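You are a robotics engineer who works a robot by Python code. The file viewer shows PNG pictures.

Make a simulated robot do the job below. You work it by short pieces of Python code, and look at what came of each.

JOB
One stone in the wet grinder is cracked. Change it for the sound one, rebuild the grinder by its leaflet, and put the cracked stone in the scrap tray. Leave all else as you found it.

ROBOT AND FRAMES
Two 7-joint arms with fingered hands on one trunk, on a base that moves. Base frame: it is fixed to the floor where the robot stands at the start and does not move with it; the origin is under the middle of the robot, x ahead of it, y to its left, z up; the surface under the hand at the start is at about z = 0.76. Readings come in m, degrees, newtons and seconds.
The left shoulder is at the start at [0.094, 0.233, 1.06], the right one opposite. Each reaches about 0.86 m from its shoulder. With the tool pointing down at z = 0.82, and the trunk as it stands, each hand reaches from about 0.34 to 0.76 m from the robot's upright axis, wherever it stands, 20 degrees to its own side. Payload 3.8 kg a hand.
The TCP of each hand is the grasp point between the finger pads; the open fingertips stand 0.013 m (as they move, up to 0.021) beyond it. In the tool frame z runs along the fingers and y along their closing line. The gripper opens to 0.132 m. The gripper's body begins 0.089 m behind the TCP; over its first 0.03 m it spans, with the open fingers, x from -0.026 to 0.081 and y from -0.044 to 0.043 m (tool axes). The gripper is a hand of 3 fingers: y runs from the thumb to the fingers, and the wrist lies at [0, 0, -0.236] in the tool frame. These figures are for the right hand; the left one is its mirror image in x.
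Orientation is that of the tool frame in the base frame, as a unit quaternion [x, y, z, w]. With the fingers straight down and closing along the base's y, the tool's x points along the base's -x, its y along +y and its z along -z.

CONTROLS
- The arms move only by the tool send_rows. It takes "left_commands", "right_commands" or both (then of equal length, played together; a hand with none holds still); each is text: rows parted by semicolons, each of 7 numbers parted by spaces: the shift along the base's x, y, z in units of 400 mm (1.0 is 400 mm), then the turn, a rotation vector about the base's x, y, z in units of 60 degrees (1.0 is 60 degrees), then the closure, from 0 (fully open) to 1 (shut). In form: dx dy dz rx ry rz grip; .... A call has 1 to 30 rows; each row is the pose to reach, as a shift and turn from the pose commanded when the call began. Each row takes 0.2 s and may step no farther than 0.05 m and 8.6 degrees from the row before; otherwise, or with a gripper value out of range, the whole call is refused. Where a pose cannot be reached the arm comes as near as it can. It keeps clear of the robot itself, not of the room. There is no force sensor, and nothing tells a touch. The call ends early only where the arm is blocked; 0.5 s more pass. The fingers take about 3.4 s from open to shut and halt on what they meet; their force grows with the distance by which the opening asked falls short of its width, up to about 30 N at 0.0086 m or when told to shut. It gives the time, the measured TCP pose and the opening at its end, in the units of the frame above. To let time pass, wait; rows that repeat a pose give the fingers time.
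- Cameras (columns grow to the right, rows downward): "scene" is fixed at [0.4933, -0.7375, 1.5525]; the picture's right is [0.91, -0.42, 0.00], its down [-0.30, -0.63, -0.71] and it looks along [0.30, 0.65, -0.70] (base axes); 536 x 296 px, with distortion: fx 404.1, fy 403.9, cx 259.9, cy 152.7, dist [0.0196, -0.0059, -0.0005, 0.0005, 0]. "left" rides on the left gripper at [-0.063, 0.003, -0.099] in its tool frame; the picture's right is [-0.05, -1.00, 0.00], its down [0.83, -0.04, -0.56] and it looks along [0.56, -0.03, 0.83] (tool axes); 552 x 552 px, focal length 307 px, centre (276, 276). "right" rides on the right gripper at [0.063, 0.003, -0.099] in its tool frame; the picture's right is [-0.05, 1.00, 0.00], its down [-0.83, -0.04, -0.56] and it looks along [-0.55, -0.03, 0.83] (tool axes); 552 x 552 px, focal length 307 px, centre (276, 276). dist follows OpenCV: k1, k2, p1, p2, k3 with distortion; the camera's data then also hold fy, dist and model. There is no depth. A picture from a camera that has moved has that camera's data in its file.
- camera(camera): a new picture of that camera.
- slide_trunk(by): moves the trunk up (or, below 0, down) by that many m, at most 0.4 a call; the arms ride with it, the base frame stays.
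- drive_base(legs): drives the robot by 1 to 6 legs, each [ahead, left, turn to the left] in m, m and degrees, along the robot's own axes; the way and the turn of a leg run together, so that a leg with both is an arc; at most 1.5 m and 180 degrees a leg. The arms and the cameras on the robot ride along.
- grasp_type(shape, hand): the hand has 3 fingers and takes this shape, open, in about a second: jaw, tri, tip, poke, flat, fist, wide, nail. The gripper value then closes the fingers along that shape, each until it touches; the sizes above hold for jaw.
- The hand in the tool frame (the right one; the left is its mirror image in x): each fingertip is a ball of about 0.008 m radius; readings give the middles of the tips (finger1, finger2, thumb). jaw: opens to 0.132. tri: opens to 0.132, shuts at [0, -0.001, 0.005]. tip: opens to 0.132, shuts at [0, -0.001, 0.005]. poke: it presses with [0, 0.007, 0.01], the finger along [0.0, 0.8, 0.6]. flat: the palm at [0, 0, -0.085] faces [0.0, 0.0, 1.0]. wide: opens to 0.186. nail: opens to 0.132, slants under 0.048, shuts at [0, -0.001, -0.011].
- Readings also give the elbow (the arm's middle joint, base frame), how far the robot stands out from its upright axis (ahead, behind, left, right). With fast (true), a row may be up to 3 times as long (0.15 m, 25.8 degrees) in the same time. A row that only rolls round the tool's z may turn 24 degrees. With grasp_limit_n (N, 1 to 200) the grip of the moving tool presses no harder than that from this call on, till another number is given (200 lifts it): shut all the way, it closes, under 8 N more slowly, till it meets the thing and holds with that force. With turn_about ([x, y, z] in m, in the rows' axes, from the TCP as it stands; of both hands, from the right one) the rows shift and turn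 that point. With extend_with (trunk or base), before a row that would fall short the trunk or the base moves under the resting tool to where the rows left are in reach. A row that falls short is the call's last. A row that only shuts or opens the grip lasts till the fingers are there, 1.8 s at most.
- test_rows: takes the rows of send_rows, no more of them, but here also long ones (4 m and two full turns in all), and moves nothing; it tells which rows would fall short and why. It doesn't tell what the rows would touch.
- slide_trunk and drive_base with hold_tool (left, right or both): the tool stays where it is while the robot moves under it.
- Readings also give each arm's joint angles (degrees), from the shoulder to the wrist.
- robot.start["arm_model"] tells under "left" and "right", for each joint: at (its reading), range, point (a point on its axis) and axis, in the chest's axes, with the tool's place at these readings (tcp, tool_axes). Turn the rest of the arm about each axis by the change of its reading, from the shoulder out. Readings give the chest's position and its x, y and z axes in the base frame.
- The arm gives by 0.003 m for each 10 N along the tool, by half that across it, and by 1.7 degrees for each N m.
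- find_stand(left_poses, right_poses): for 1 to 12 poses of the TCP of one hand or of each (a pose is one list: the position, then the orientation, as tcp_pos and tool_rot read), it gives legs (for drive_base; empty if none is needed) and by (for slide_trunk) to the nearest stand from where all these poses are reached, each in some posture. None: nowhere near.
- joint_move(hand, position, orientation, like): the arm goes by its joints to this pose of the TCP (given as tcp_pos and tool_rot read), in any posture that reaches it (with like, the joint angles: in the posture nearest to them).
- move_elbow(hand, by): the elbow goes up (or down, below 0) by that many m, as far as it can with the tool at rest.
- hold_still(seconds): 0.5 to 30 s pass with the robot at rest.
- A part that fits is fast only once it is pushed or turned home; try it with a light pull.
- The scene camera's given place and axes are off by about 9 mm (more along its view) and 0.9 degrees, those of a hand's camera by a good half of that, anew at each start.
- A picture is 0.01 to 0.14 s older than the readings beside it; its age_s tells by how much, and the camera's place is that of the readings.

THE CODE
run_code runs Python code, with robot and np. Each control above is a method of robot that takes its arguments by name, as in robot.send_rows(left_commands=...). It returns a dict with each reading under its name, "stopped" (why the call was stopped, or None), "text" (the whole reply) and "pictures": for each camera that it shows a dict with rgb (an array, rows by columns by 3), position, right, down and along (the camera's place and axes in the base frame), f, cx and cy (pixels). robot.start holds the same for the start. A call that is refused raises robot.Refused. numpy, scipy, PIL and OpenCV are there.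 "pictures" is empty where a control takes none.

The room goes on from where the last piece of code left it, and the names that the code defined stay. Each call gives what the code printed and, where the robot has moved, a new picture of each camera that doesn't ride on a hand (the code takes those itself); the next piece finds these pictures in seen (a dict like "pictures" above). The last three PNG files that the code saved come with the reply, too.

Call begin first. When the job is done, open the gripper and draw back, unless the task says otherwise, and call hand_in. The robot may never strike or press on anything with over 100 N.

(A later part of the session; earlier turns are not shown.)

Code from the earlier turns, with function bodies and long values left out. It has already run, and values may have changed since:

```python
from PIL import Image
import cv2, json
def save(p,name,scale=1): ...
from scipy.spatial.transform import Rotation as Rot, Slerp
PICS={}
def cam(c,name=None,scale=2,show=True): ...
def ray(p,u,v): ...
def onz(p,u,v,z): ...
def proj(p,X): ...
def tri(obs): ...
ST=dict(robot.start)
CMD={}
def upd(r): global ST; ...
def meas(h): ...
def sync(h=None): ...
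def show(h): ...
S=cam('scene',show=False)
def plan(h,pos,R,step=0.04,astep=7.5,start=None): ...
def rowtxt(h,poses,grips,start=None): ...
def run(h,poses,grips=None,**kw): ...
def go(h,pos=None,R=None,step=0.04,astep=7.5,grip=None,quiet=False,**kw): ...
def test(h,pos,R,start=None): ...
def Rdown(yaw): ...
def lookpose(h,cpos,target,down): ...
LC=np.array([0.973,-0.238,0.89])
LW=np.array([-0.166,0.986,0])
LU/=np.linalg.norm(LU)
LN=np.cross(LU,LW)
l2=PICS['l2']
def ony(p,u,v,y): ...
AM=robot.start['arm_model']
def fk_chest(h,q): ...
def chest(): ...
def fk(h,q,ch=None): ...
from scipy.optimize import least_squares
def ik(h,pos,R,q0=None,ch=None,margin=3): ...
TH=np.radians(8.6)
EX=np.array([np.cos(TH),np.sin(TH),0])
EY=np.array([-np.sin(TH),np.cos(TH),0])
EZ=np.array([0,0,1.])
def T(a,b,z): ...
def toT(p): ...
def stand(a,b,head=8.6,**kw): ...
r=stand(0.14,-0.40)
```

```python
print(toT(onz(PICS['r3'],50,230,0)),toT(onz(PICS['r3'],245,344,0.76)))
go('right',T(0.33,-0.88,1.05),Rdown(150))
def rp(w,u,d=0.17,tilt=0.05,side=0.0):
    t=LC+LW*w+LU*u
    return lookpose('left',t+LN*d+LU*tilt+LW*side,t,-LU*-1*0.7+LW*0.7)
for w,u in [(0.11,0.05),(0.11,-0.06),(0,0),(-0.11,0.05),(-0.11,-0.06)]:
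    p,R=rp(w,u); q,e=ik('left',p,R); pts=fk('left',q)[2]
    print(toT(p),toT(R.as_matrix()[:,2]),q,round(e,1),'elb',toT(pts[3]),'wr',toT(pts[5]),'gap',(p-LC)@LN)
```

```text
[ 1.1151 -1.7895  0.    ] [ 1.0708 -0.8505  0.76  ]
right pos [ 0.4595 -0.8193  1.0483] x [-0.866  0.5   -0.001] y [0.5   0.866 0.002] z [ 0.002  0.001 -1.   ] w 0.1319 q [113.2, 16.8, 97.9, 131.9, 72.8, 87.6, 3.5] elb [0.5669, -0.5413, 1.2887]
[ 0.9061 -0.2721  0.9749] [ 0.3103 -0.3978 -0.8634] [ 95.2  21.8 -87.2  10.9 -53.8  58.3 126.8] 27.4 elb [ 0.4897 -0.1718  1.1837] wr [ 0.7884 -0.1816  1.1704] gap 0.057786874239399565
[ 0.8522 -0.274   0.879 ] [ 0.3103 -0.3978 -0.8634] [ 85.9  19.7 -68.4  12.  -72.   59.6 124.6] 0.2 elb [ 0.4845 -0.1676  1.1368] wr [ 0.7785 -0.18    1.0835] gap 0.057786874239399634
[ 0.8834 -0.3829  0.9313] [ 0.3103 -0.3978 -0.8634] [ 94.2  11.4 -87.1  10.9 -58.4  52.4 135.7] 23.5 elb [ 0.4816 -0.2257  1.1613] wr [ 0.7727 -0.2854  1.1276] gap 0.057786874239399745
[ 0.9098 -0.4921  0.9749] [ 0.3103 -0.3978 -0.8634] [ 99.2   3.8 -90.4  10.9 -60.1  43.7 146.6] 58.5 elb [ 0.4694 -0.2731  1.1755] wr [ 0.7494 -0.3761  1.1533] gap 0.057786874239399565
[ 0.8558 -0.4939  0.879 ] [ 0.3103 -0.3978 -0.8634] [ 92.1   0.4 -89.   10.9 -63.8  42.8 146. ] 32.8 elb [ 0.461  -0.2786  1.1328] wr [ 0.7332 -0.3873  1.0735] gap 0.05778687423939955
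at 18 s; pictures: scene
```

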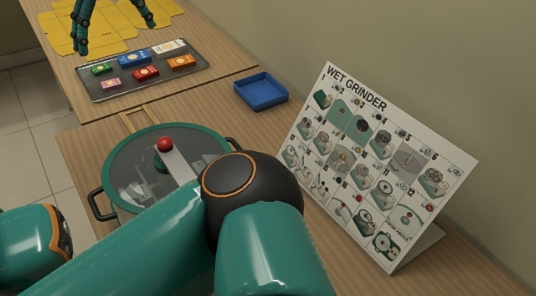

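```python
for q in ([10,25,10,100,0,0,0],[0,30,20,110,0,0,0],[20,50,50,120,60,60,0],[20,40,20,110,60,30,0]):
    p,M,pts=fk('right',q); print(q,toT(p),toT(M[:,2]),toT(pts[3]),toT(pts[5]))
for w,u in [(0.11,0.04),(0.11,-0.07),(0,0.04),(0,-0.07),(-0.11,0.04),(-0.11,-0.07)]:
    t=LC+LW*w+LU*u
    for ang in (45,70,90,115):
        p,R=lookpose('left',t+LN*0.185+LU*(0.03 if u>0 else 0.09)+LW*0.02,t,LU*np.cos(np.radians(ang))+LW*np.sin(np.radians(ang)))
        q,e=ik('left',p,R); pts=fk('left',q)[2]
        print(w,u,ang,toT(p),q,round(e,1),'elb',toT(pts[3]),'wr',toT(pts[5]),'gap %.3f'%((p-LC)@LN))
```

```text
[10, 25, 10, 100, 0, 0, 0] [ 0.7184 -0.8053  1.0047] [ 0.9646 -0.0272  0.2623] [ 0.1967 -0.7781  0.8906] [ 0.4904 -0.7988  0.9428]
[0, 30, 20, 110, 0, 0, 0] [ 0.645  -0.8818  1.0605] [ 0.9364 -0.102   0.3359] [ 0.1385 -0.8105  0.9046] [ 0.4236 -0.8577  0.9811]
[20, 50, 50, 120, 60, 60, 0] [ 0.2212 -0.9199  1.4557] [-0.6093 -0.0006  0.793 ] [ 0.2377 -0.8946  0.9989] [ 0.3652 -0.9197  1.2682]
[20, 40, 20, 110, 60, 30, 0] [ 0.5845 -0.8756  1.3405] [ 0.3752 -0.1178  0.9194] [ 0.2514 -0.8465  0.9509] [ 0.4957 -0.8477  1.1232]
0.11 0.04 45 [ 0.8876 -0.265   0.9673] [ 92.3  23.6 -78.4  11.  -55.3  59.7 114.7] 6.9 elb [ 0.4894 -0.1578  1.1745] wr [ 0.7877 -0.1553  1.1536] gap 0.070
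0.11 0.04 70 [ 0.888  -0.2657  0.968 ] [ 82.7  34.5 -64.5  32.8 -59.4  47.7 136. ] 0.0 elb [ 0.4767 -0.0827  1.1469] wr [ 0.7714 -0.1239  1.1168] gap 0.070
0.11 0.04 90 [ 0.8886 -0.266   0.9687] [ 79.7  42.  -74.3  47.7 -41.6  29.1 145.7] 0.0 elb [ 0.4618 -0.0396  1.1411] wr [ 0.7445 -0.1169  1.0818] gap 0.070
0.11 0.04 115 [ 0.8892 -0.266   0.9695] [ 76.5  45.9 -79.3  60.1  -2.6   7.6 130.5] 0.0 elb [ 0.4486 -0.0151  1.131 ] wr [ 0.7103 -0.1286  1.0408] gap 0.070
0.11 -0.07 45 [ 0.8379 -0.2655  0.9009] [ 88.5  22.5 -82.6  11.  -51.7  67.8 122.3] 13.1 elb [ 0.4865 -0.1567  1.1489] wr [ 0.7824 -0.1536  1.1054] gap 0.081
0.11 -0.07 70 [ 0.8386 -0.2662  0.9015] [ 80.   32.8 -66.5  31.  -59.5  57.1 145.5] 0.0 elb [ 0.4743 -0.0871  1.1279] wr [ 0.7667 -0.1237  1.0766] gap 0.081
0.11 -0.07 90 [ 0.8392 -0.2664  0.9019] [ 78.3  42.6 -78.6  50.3 -46.2  36.4 161.2] 0.0 elb [ 0.4579 -0.0341  1.133 ] wr [ 0.7334 -0.1182  1.0525] gap 0.080
0.11 -0.07 115 [ 0.84   -0.2664  0.9025] [  84.8   47.9 -100.6   65.4    1.    10.   147.4] 0.0 elb [ 0.4544 -0.0156  1.167 ] wr [ 0.6924 -0.1282  1.025 ] gap 0.080
0 0.04 45 [ 0.8894 -0.375   0.9673] [ 95.4  14.  -84.   11.  -54.8  52.7 124.6] 13.7 elb [ 0.4849 -0.2144  1.1737] wr [ 0.7789 -0.264   1.1511] gap 0.070
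0 0.04 70 [ 0.8899 -0.3757  0.968 ] [ 87.1  22.4 -66.3  27.2 -64.8  43.1 144. ] 0.0 elb [ 0.4865 -0.155   1.149 ] wr [ 0.7733 -0.2336  1.1171] gap 0.070
0 0.04 90 [ 0.8904 -0.376   0.9687] [ 87.7  31.5 -87.5  45.4 -37.   19.6 153.2] 0.0 elb [ 0.4831 -0.1064  1.1574] wr [ 0.7464 -0.2266  1.0818] gap 0.070
0 0.04 115 [ 0.8911 -0.3759  0.9695] [ 81.3  34.1 -82.6  57.2   8.4  -1.8 122.4] 0.0 elb [ 0.4734 -0.0821  1.1294] wr [ 0.712  -0.2391  1.0406] gap 0.070
0 -0.07 45 [ 0.8397 -0.3755  0.9009] [ 91.2  13.  -85.3  11.  -52.2  61.2 131.3] 19.3 elb [ 0.4822 -0.2122  1.1477] wr [ 0.7739 -0.2602  1.1024] gap 0.081
0 -0.07 70 [ 0.8404 -0.3762  0.9015] [ 84.1  20.2 -67.   24.6 -64.1  53.  152.2] 0.0 elb [ 0.4828 -0.1616  1.1281] wr [ 0.7684 -0.2334  1.0759] gap 0.081
0 -0.07 90 [ 0.841  -0.3764  0.9019] [ 86.3  31.7 -91.2  48.  -41.4  27.6 169. ] 0.0 elb [ 0.4812 -0.1023  1.1482] wr [ 0.7352 -0.2279  1.0524] gap 0.080
0 -0.07 115 [ 0.8419 -0.3764  0.9025] [  90.8   35.1 -106.4   62.7   16.9    1.5  140.4] 0.0 elb [ 0.4811 -0.0888  1.1724] wr [ 0.6943 -0.2385  1.0255] gap 0.080
-0.11 0.04 45 [ 0.8913 -0.4849  0.9673] [ 97.7   4.5 -88.7  10.9 -56.4  43.3 135.4] 33.4 elb [ 0.471  -0.2673  1.1692] wr [ 0.7523 -0.3651  1.1418] gap 0.070
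-0.11 0.04 70 [ 0.8917 -0.4857  0.968 ] [ 94.1   5.6 -83.6  11.  -47.6  36.3 143.9] 13.1 elb [ 0.4727 -0.2562  1.1537] wr [ 0.7555 -0.3445  1.1129] gap 0.070
-0.11 0.04 90 [ 0.8922 -0.486   0.9687] [ 88.1  11.1 -72.2  24.1 -59.3  24.7 161.9] 0.0 elb [ 0.4788 -0.2177  1.1341] wr [ 0.7484 -0.3363  1.0818] gap 0.070
-0.11 0.04 115 [ 0.8929 -0.4859  0.9695] [ 85.9  17.2 -84.4  42.4  16.   -4.4 117.5] 0.0 elb [ 0.4815 -0.1805  1.1248] wr [ 0.7138 -0.3492  1.0411] gap 0.070
-0.11 -0.07 45 [ 0.8416 -0.4854  0.9009] [ 93.6   3.7 -88.4  10.9 -53.   51.9 140.7] 37.5 elb [ 0.4687 -0.2645  1.1458] wr [ 0.7481 -0.3601  1.0979] gap 0.081
-0.11 -0.07 70 [ 0.8422 -0.4861  0.9015] [ 90.5   4.6 -83.5  11.  -48.5  45.5 153.7] 13.4 elb [ 0.4692 -0.2553  1.1326] wr [ 0.749  -0.3431  1.0735] gap 0.081
-0.11 -0.07 90 [ 0.8429 -0.4864  0.9019] [  91.4   12.9 -100.2   29.4  -30.5   27.9  169. ] 0.0 elb [ 0.4815 -0.2105  1.1415] wr [ 0.7372 -0.3371  1.052 ] gap 0.080
-0.11 -0.07 115 [ 0.8437 -0.4863  0.9025] [  95.6   17.8 -113.5   49.6   26.    -0.2  143.4] 0.0 elb [ 0.4877 -0.1878  1.1675] wr [ 0.6961 -0.3481  1.0249] gap 0.080
at 18 s; pictures: none, as the robot has not moved
```

```python
X,e=tri([(S,164.7,144),(PICS['l3'],464/2,661/2)]); print('red',X,toT(X),e)
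qr=[0,32,20,110,0,0,0]
p,M,pts=fk('right',qr)
r=upd(robot.move_elbow(hand='right',by=-0.2)); sync(); show('right')
def readpose(w,u,ang=72,d=0.185,up=0.04):
    t=LC+LW*w+LU*u
    return lookpose('left',t+LN*d+LU*up+LW*0.02,t,LU*np.cos(np.radians(ang))+LW*np.sin(np.radians(ang)))
p,R=readpose(0.11,0.04)
print(test('left',p+np.array([-0.05,0,0.12]),R))
```

```text
red [ 0.5617 -0.1466  1.0193] [ 0.5335 -0.229   1.0193] [[-2.3, 1.0], [4.0, 1.6]]
right pos [ 0.4604 -0.82    1.048 ] x [-0.866  0.5    0.   ] y [0.5   0.866 0.   ] z [ 0.  0. -1.] w 0.1319 q [88.2, 16.7, 82.2, 131.8, 80.1, 114.8, -3.1] elb [0.5811, -0.5823, 1.1548]
every row is in reach
left fingertips at the last pose, as now bent (base frame): [[0.909, -0.161, 1.147], [0.922, -0.141, 1.143], [0.823, -0.114, 1.035]]
at 20 s; pictures: scene
```

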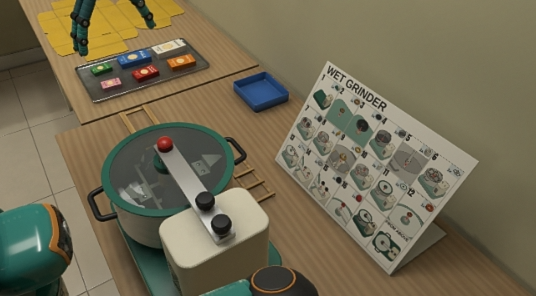

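```python
def gap(p,R): return min(((p+R.apply(t))-LC)@LN for t in ([0,.082,.013],[0,-.084,.013],[0.028,.082,.013],[-.028,.082,.013]))
print(gap(p,R))
go('left',p+np.array([-0.05,0,0.12]),R)
go('left',p,R)
def camup(name,scale=2):
    P=cam('left',name,show=False)
    im=Image.fromarray(P['rgb']).rotate(90,expand=True).resize((552*scale,552*scale),Image.LANCZOS); im.save(name+'.png'); return P
def rect(P,name,w0,w1,u0,u1,ppm=5000):
    ws=np.linspace(w1,w0,int((w1-w0)*ppm)); us=np.linspace(u1,u0,int((u1-u0)*ppm))
    W,U=np.meshgrid(ws,us); X=LC+W[...,None]*LW+U[...,None]*LU
    d=X-P['position']; z=d@P['along']; mx=(P['cx']+P['f']*(d@P['right'])/z).astype(np.float32); my=(P['cy']+P['f']*(d@P['down'])/z).astype(np.float32)
    out=cv2.remap(np.asarray(P['rgb']),mx,my,cv2.INTER_LANCZOS4); Image.fromarray(out).save(name+'.png')
P=cam('left','lf1'); rect(P,'lf1r',-0.05,0.23,-0.1,0.16)
```

```text
0.03163737925419035
left pos [ 0.8668 -0.1303  1.0917] x [ 0.548  0.813 -0.196] y [ 0.624 -0.241  0.743] z [ 0.557 -0.529 -0.64 ] w 0.1319 q [91.5, 53.0, -71.4, 61.1, -60.7, 48.7, 160.7] elb [0.443, 0.0617, 1.2241]
left pos [ 0.915  -0.1294  0.9727] x [ 0.55   0.812 -0.194] y [ 0.623 -0.244  0.743] z [ 0.556 -0.53  -0.64 ] w 0.1319 q [84.4, 33.5, -66.6, 29.2, -55.8, 50.3, 137.3] elb [0.4858, -0.0175, 1.1551]
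at 26 s; pictures: scene, lf1.png, lf1r.png
```

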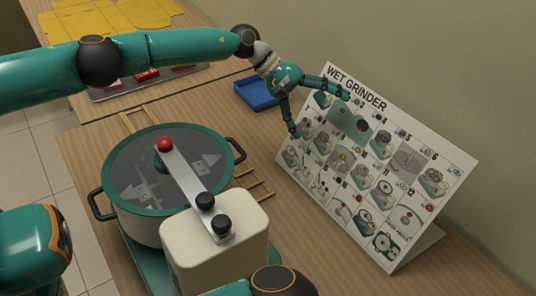

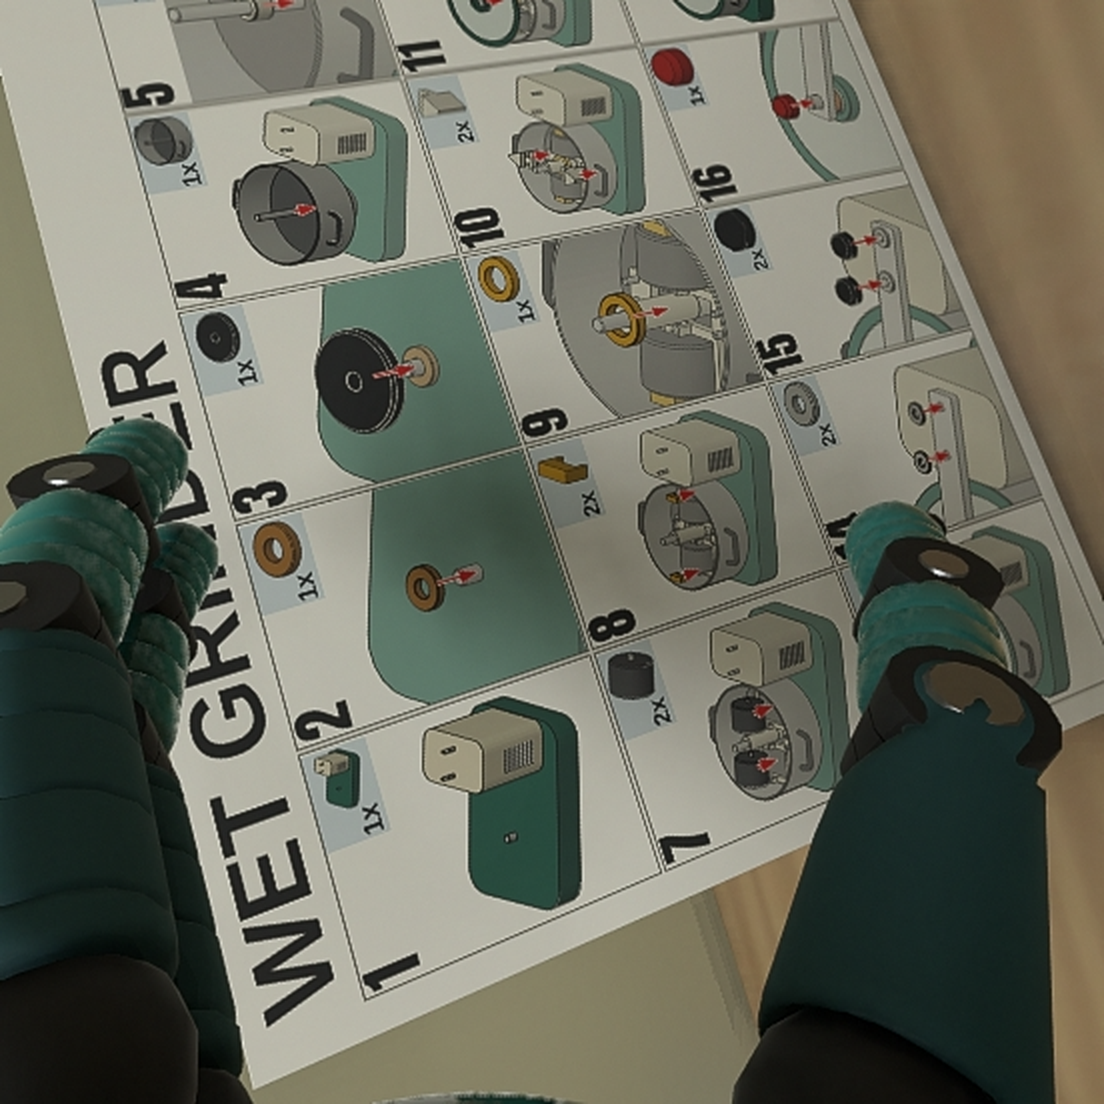

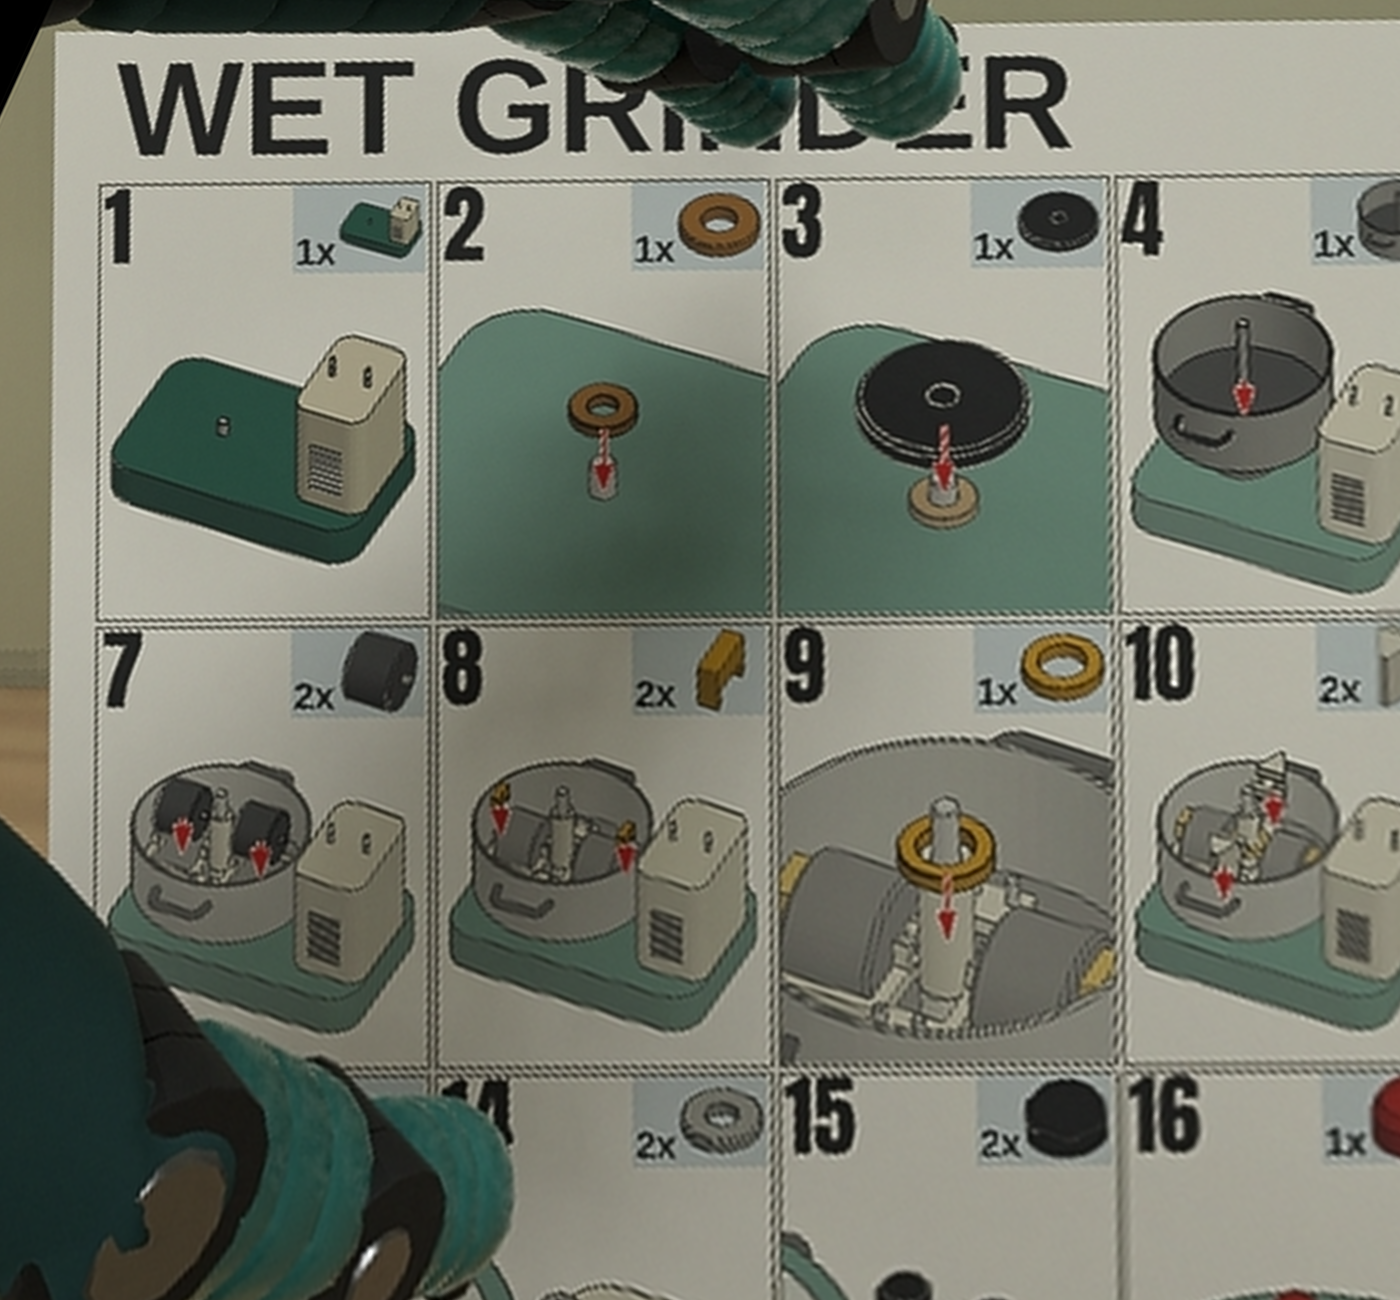

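```python
p,R=readpose(0.11,-0.07,76,0.185,0.08); print(gap(p,R),ik('left',p,R)); go('left',p,R)
P=cam('left','lf2',show=False); rect(P,'lf2r',-0.05,0.23,-0.165,0.04)
p,R=readpose(-0.08,0.03,82,0.185,0.04); print(gap(p,R),ik('left',p,R)); go('left',p,R)
P=cam('left','lf3',show=False); rect(P,'lf3r',-0.23,0.04,-0.06,0.14)
p,R=readpose(-0.08,-0.07,82,0.185,0.08); print(gap(p,R),ik('left',p,R)); go('left',p,R)
P=cam('left','lf4',show=False); rect(P,'lf4r',-0.23,0.04,-0.165,0.04)
```

```text
0.02353905513899261 (array([ 77.6,  37.5, -70.3,  40.9, -55.4,  47.6, 149.8]), np.float64(0.00275467880090574))
left pos [ 0.8668 -0.1387  0.8963] x [ 0.442  0.823 -0.357] y [ 0.767 -0.14   0.626] z [ 0.466 -0.55  -0.693] w 0.1319 q [77.4, 38.5, -70.8, 43.3, -56.1, 46.4, 151.3] elb [0.4694, 0.0108, 1.121]
0.02981807707030715 (array([ 89.7,  11.2, -70.4,  17.1, -56.9,  36.2, 152.1]), np.float64(0.0163009616313447))
left pos [ 0.9442 -0.3192  0.9662] x [ 0.452  0.842 -0.294] y [ 0.638 -0.074  0.767] z [ 0.624 -0.534 -0.571] w 0.1319 q [89.3, 14.2, -73.1, 24.4, -59.6, 33.4, 158.3] elb [0.5058, -0.1302, 1.1432]
0.022574506413760357 (array([ 84.9,  16.3, -77.1,  31.1, -59.6,  35.7, 167.6]), np.float64(0.002343927422534484))
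left pos [ 0.8982 -0.3265  0.897 ] x [ 0.38   0.828 -0.413] y [ 0.775 -0.041  0.631] z [ 0.505 -0.56  -0.657] w 0.1319 q [84.8, 17.3, -77.9, 33.6, -60.0, 34.6, 169.1] elb [0.503, -0.1037, 1.1224]
at 30 s; pictures: scene, lf2r.png, lf3r.png, lf4r.png
```

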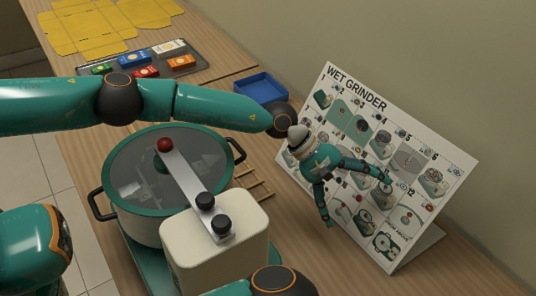

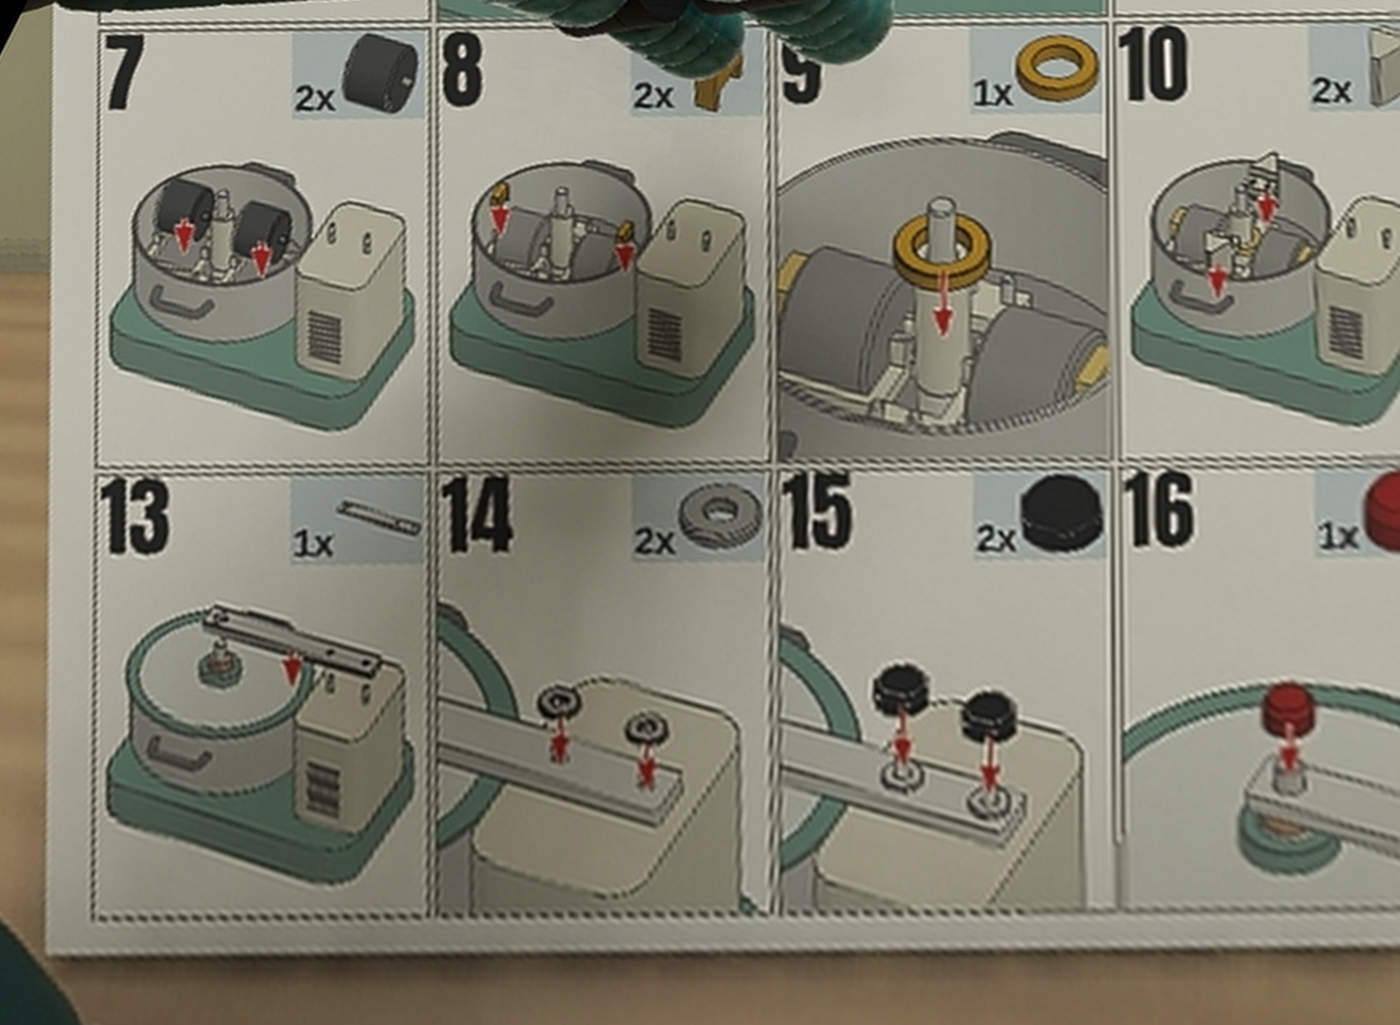

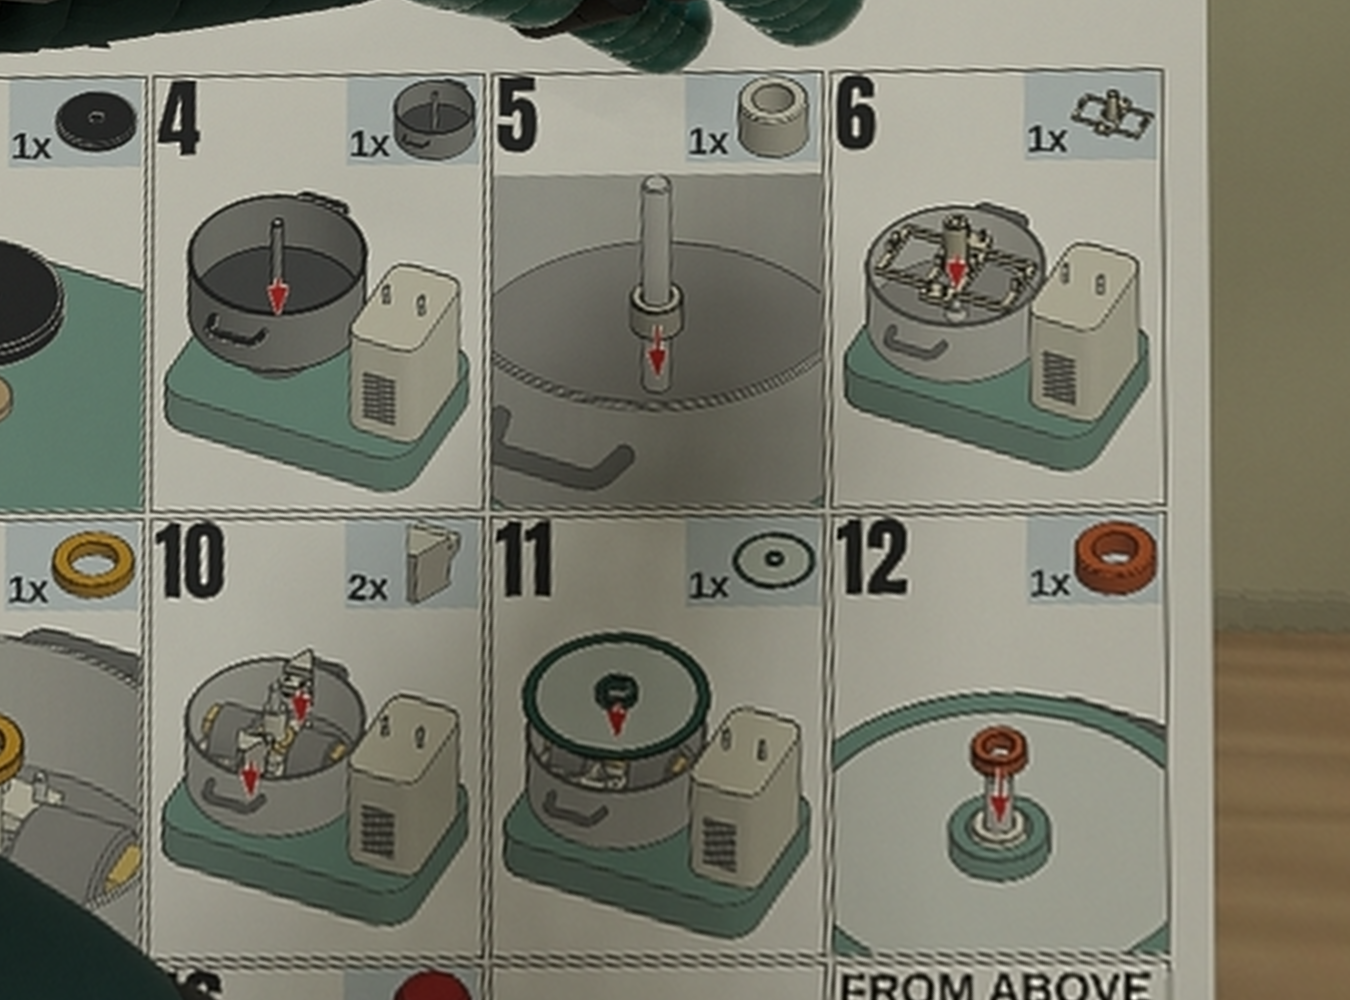

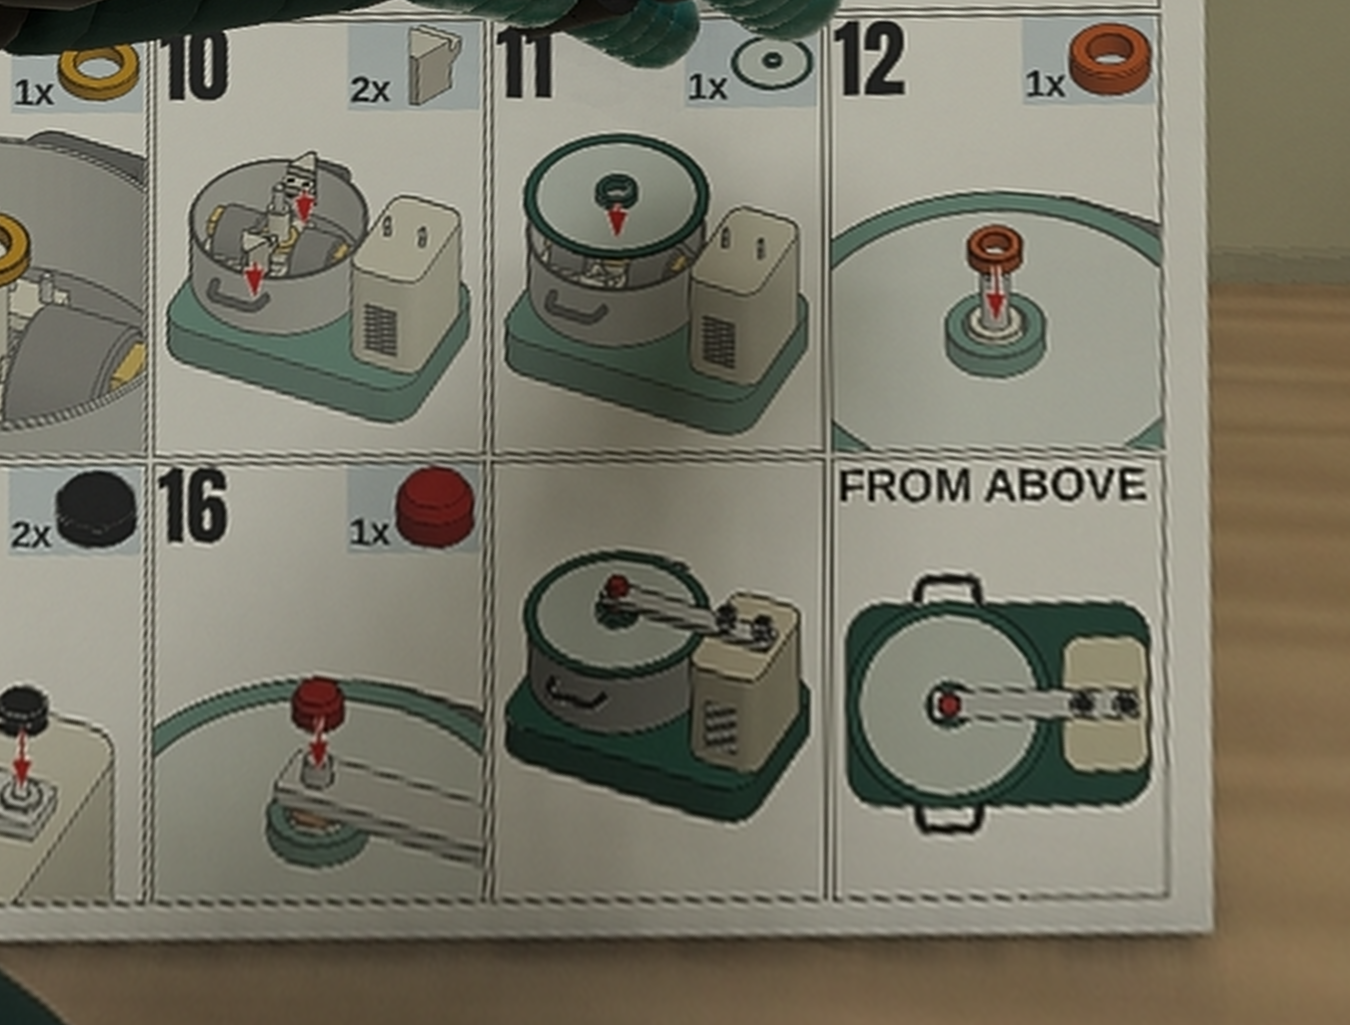

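```python
p,R=CMD['left']
go('left',p+LN*0.05+np.array([0,0,0.08]),R,quiet=True)
go('left',T(0.76,-0.2,1.14),R,quiet=True)
def TD(yaw): return Rdown(yaw+8.6)   # yaw in table frame
go('left',T(0.6,-0.15,1.14),TD(300))
POSE={}
def snap(name,h='left',show=False,scale=2):
    P=cam(h,name,show=show,scale=scale); POSE[name]=(h,)+meas(h); return P
snap('s1',show=True)
go('left',T(0.47,-0.25,1.14),TD(350)); snap('s2',show=True)
go('left',T(0.53,-0.33,1.13),TD(270)); snap('s3',show=True)
```

```text
left pos [ 0.6139 -0.0596  1.1407] x [ 0.62  -0.785 -0.002] y [-0.785 -0.62   0.001] z [-0.002  0.001 -1.   ] w 0.1319 q [133.0, 69.2, -113.0, 93.5, -55.4, 84.1, 69.5] elb [0.3467, 0.0724, 1.3899]
left pos [ 0.501  -0.1768  1.14  ] x [ 1.    -0.024  0.002] y [-0.024 -1.    -0.004] z [ 0.002  0.004 -1.   ] w 0.1319 q [152.3, 66.5, -119.6, 120.4, -46.0, 72.0, 141.6] elb [0.3121, 0.0395, 1.449]
left pos [ 0.5721 -0.2475  1.1306] x [ 0.147 -0.989  0.002] y [-0.989 -0.147 -0.004] z [ 0.004 -0.001 -1.   ] w 0.1319 q [134.3, 52.5, -101.0, 103.7, -52.4, 77.8, 67.9] elb [0.4025, -0.0052, 1.4122]
at 42 s; pictures: scene, s1.png, s2.png, s3.png
```

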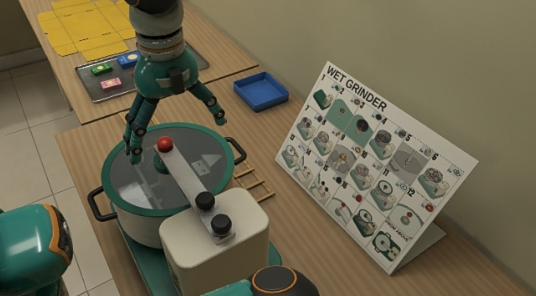

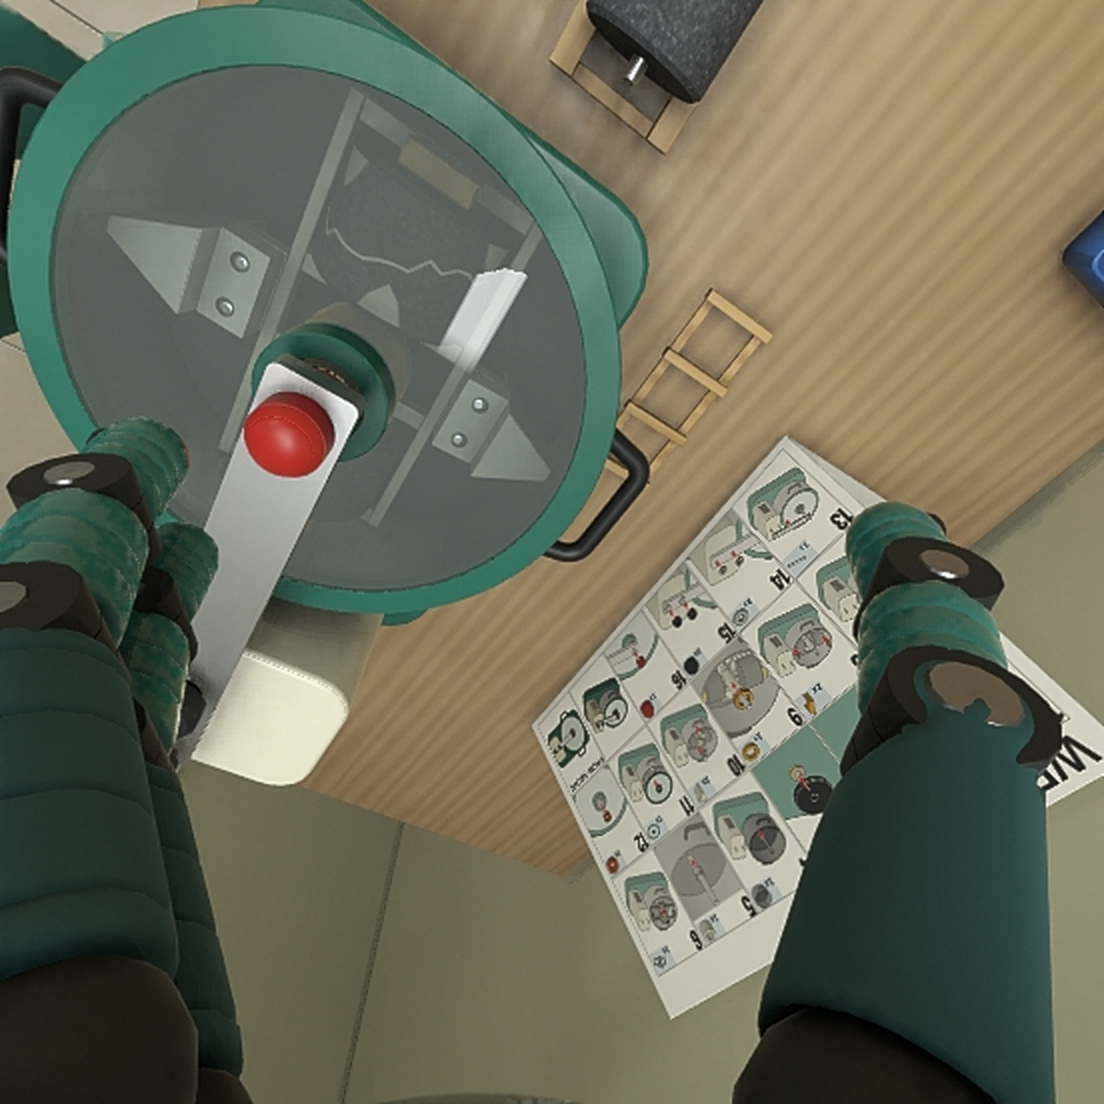

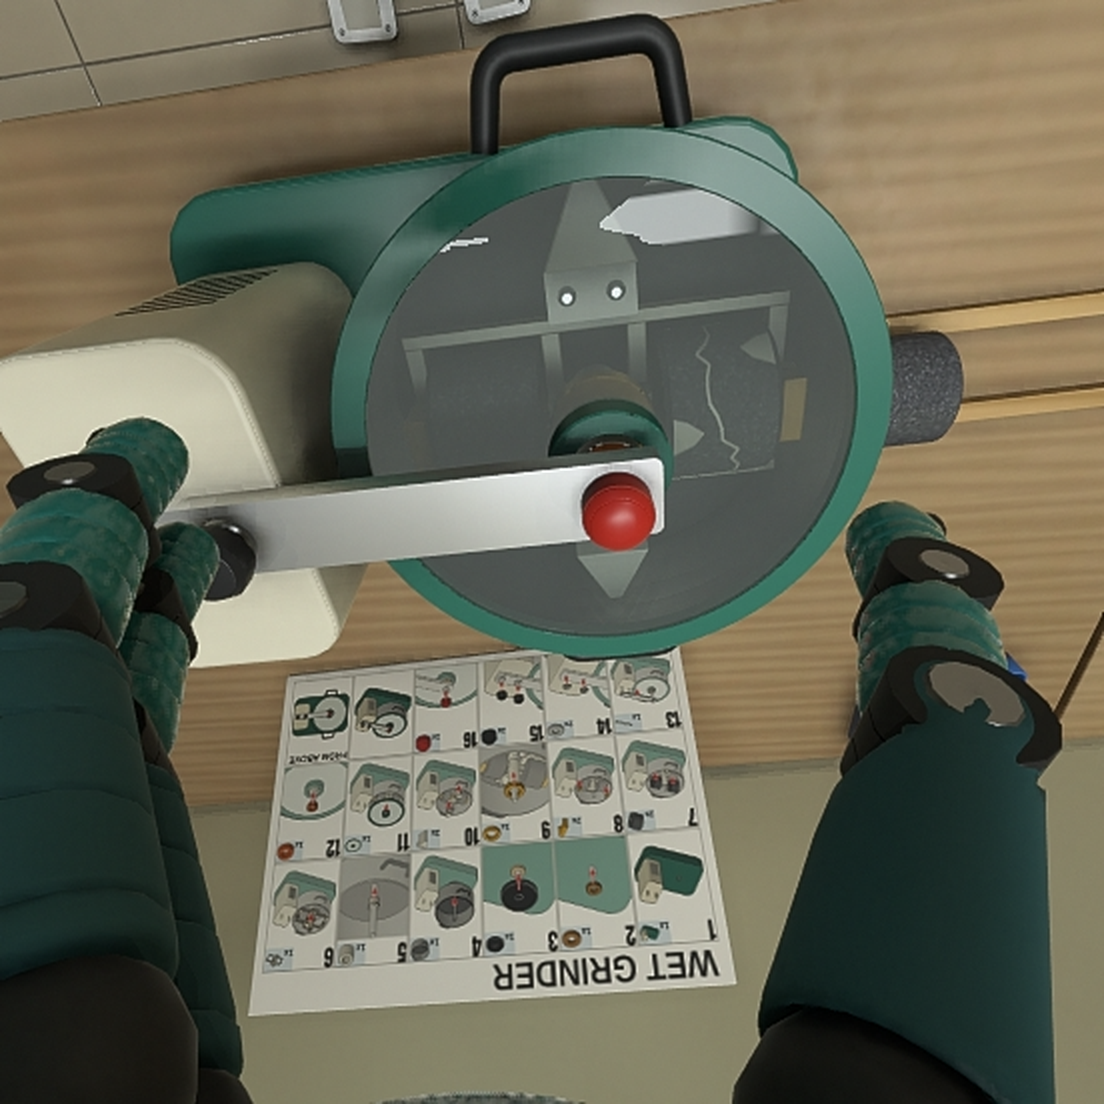

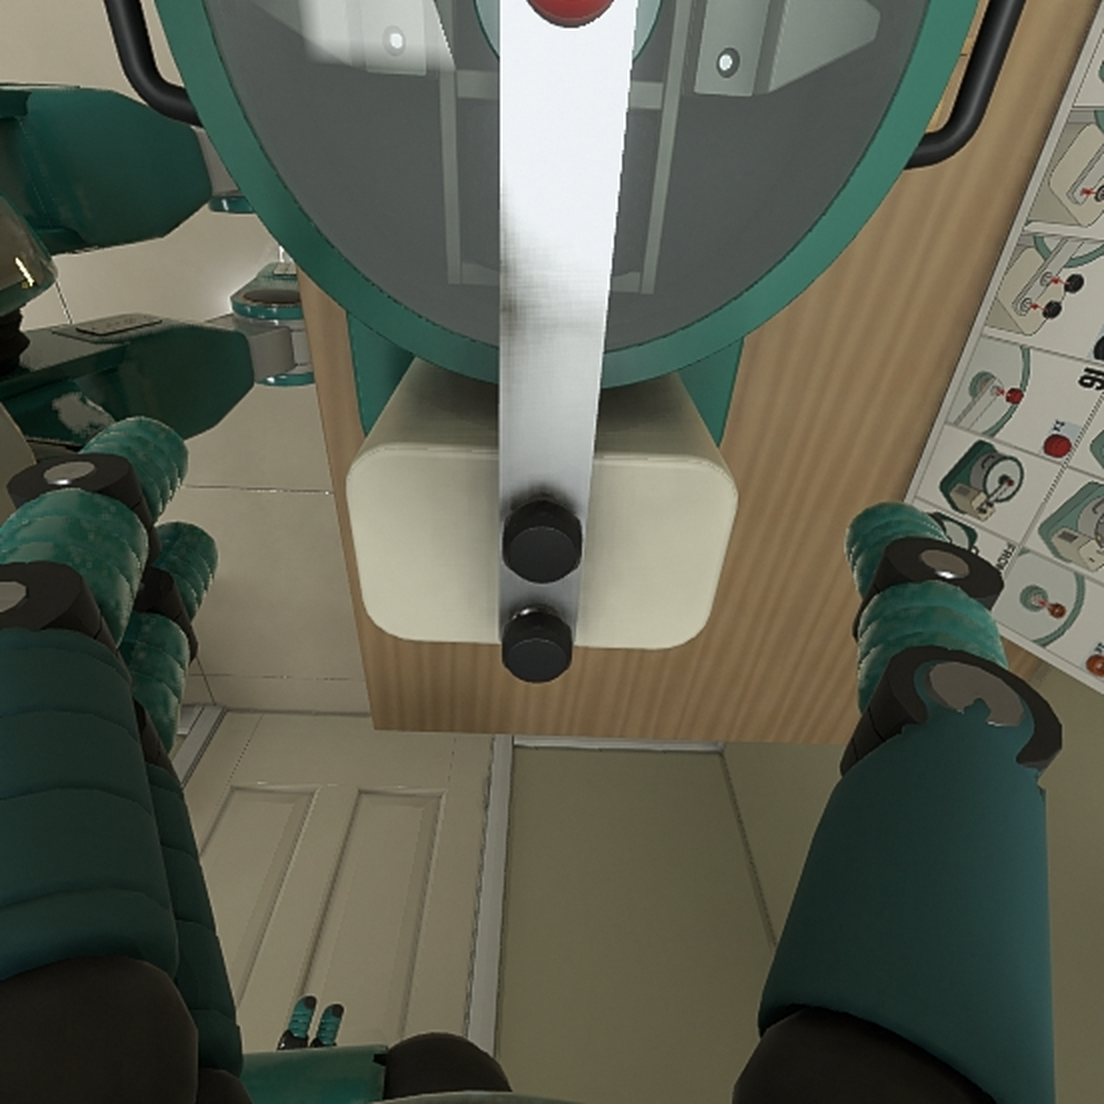

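```python
def calpose(c,ang,t=LC):
    return lookpose('left',c,t,LU*np.cos(np.radians(ang))+LW*np.sin(np.radians(ang)))
go('left',T(0.6,-0.3,1.16),TD(290),quiet=True)
k=0
for c,ang in [(T(0.68,-0.36,1.2),0),(T(0.72,-0.28,1.17),40),(T(0.74,-0.4,1.2),85),(T(0.74,-0.33,1.22),130),(T(0.74,-0.36,1.25),175),(T(0.74,-0.2,1.25),205)]:
    p,R=calpose(c,ang); q,e=ik('left',p,R); pts=fk('left',q)[2]
    print(ang,toT(p),q,round(e,1),'elb',toT(pts[3]),'wr',toT(pts[5]),'gap %.3f'%gap(p,R))
```

```text
0 [ 0.7511 -0.3657  1.1065] [ 120.2   18.5 -109.7   28.8  -48.    87.7  115.1] 0.0 elb [ 0.4642 -0.2272  1.3067] wr [ 0.7317 -0.3565  1.3413] gap 0.237
40 [ 0.785  -0.3139  1.0781] [ 107.8   35.7 -101.6   34.6  -29.3   75.1  122.6] 0.0 elb [ 0.478  -0.1162  1.2684] wr [ 0.7697 -0.1819  1.2736] gap 0.184
85 [ 0.8001 -0.3963  1.099 ] [ 130.7   30.9 -139.2   64.3    5.4   32.5  169. ] 0.0 elb [ 0.4415 -0.1644  1.3711] wr [ 0.7027 -0.276   1.2774] gap 0.151
130 [ 0.7981 -0.3479  1.1194] [ 113.8   55.9 -105.5   89.2  -91.7   14.4  -86.8] 0.0 elb [ 0.431  -0.0204  1.3182] wr [ 0.6433 -0.2157  1.2393] gap 0.164
175 [ 0.7962 -0.3668  1.1469] [ 134.3   38.1 -123.3   93.9 -126.5   41.1   12.9] 0.0 elb [ 0.4217 -0.1363  1.399 ] wr [ 0.5904 -0.3407  1.2604] gap 0.216
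205 [ 0.7917 -0.2477  1.1558] [ 123.3   64.1 -112.3  102.9 -131.6   34.8   23.5] 0.0 elb [0.3914 0.008  1.3578] wr [ 0.5902 -0.1969  1.2688] gap 0.214
at 43 s; pictures: scene
```

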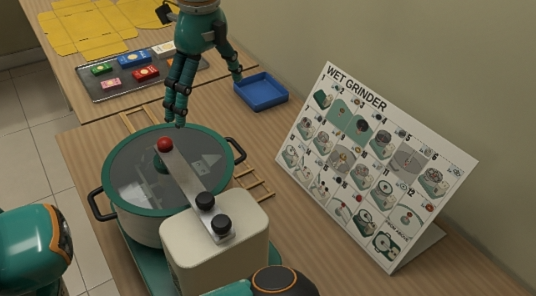

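```python
def tgo(h,p,R,**kw):
    t=test(h,p,R)
    if not t.startswith('every'): print('NOT OK',t[:300]); return False
    return go(h,p,R,**kw)
def hold(s=0.5): upd(robot.hold_still(seconds=s))
CAL=[]
for i,(c,ang) in enumerate([(T(0.68,-0.36,1.2),0),(T(0.72,-0.28,1.17),40),(T(0.72,-0.22,1.2),70)]):
    p,R=calpose(c,ang)
    if tgo('left',p,R): snap('c%d'%i); CAL.append('c%d'%i)
tgo('left',T(0.62,-0.25,1.17),TD(280))
tgo('left',T(0.62,-0.25,1.17),TD(200))
for i,(c,ang) in enumerate([(T(0.74,-0.36,1.25),175),(T(0.74,-0.2,1.25),205),(T(0.72,-0.42,1.24),150)]):
    p,R=calpose(c,ang)
    if tgo('left',p,R): snap('d%d'%i,show=(i==1)); CAL.append('d%d'%i)
```

```text
left pos [ 0.7962 -0.25    1.108 ] x [0.995 0.065 0.081] y [ 0.063 -0.997  0.037] z [ 0.083 -0.031 -0.996] w 0.1319 q [121.4, 19.5, -112.2, 31.4, -45.2, 86.2, 115.5] elb [0.4926, -0.1495, 1.3138]
left pos [ 0.8211 -0.1947  1.0787] x [ 0.891  0.436 -0.125] y [ 0.429 -0.72   0.546] z [ 0.148 -0.541 -0.828] w 0.1319 q [108.0, 37.1, -101.1, 37.7, -30.3, 73.9, 123.7] elb [0.4871, -0.0375, 1.2725]
left pos [ 0.8077 -0.1487  1.1099] x [ 0.649  0.584 -0.488] y [ 0.712 -0.239  0.66 ] z [ 0.269 -0.776 -0.571] w 0.1319 q [102.2, 53.2, -97.1, 52.1, -13.8, 64.3, 137.7] elb [0.4474, 0.0499, 1.2655]
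left pos [ 0.6488 -0.1537  1.1717] x [ 0.314 -0.949  0.005] y [-0.949 -0.314 -0.004] z [ 0.005 -0.004 -1.   ] w 0.1319 q [126.6, 56.0, -95.7, 83.2, -57.5, 91.9, 59.6] elb [0.4082, 0.0196, 1.3823]
left pos [ 0.6486 -0.1555  1.1711] x [-0.878 -0.479  0.001] y [-0.479  0.878  0.002] z [-0.002  0.001 -1.   ] w 0.1319 q [120.0, 55.6, -85.5, 82.9, -62.9, 97.1, -17.4] elb [0.4175, 0.0298, 1.3532]
left pos [ 0.8407 -0.2449  1.1476] x [-0.484  0.046 -0.874] y [0.002 0.999 0.052] z [ 0.875  0.024 -0.483] w 0.1319 q [114.6, 44.5, -94.7, 94.6, -132.3, 58.3, -4.7] elb [0.4598, -0.0115, 1.3213]
left pos [ 0.8184 -0.1295  1.1569] x [-0.461 -0.443 -0.769] y [-0.146  0.893 -0.427] z [ 0.876 -0.085 -0.476] w 0.1319 q [105.3, 66.5, -87.0, 103.8, -130.2, 45.8, 9.6] elb [0.3946, 0.0929, 1.2963]
left pos [ 0.8326 -0.2903  1.1406] x [-0.409  0.464 -0.786] y [0.284 0.883 0.374] z [ 0.867 -0.07  -0.493] w 0.1319 q [118.8, 41.4, -99.2, 94.9, -130.9, 52.6, -24.9] elb [0.464, -0.0336, 1.3344]
at 61 s; pictures: scene, d1.png
```

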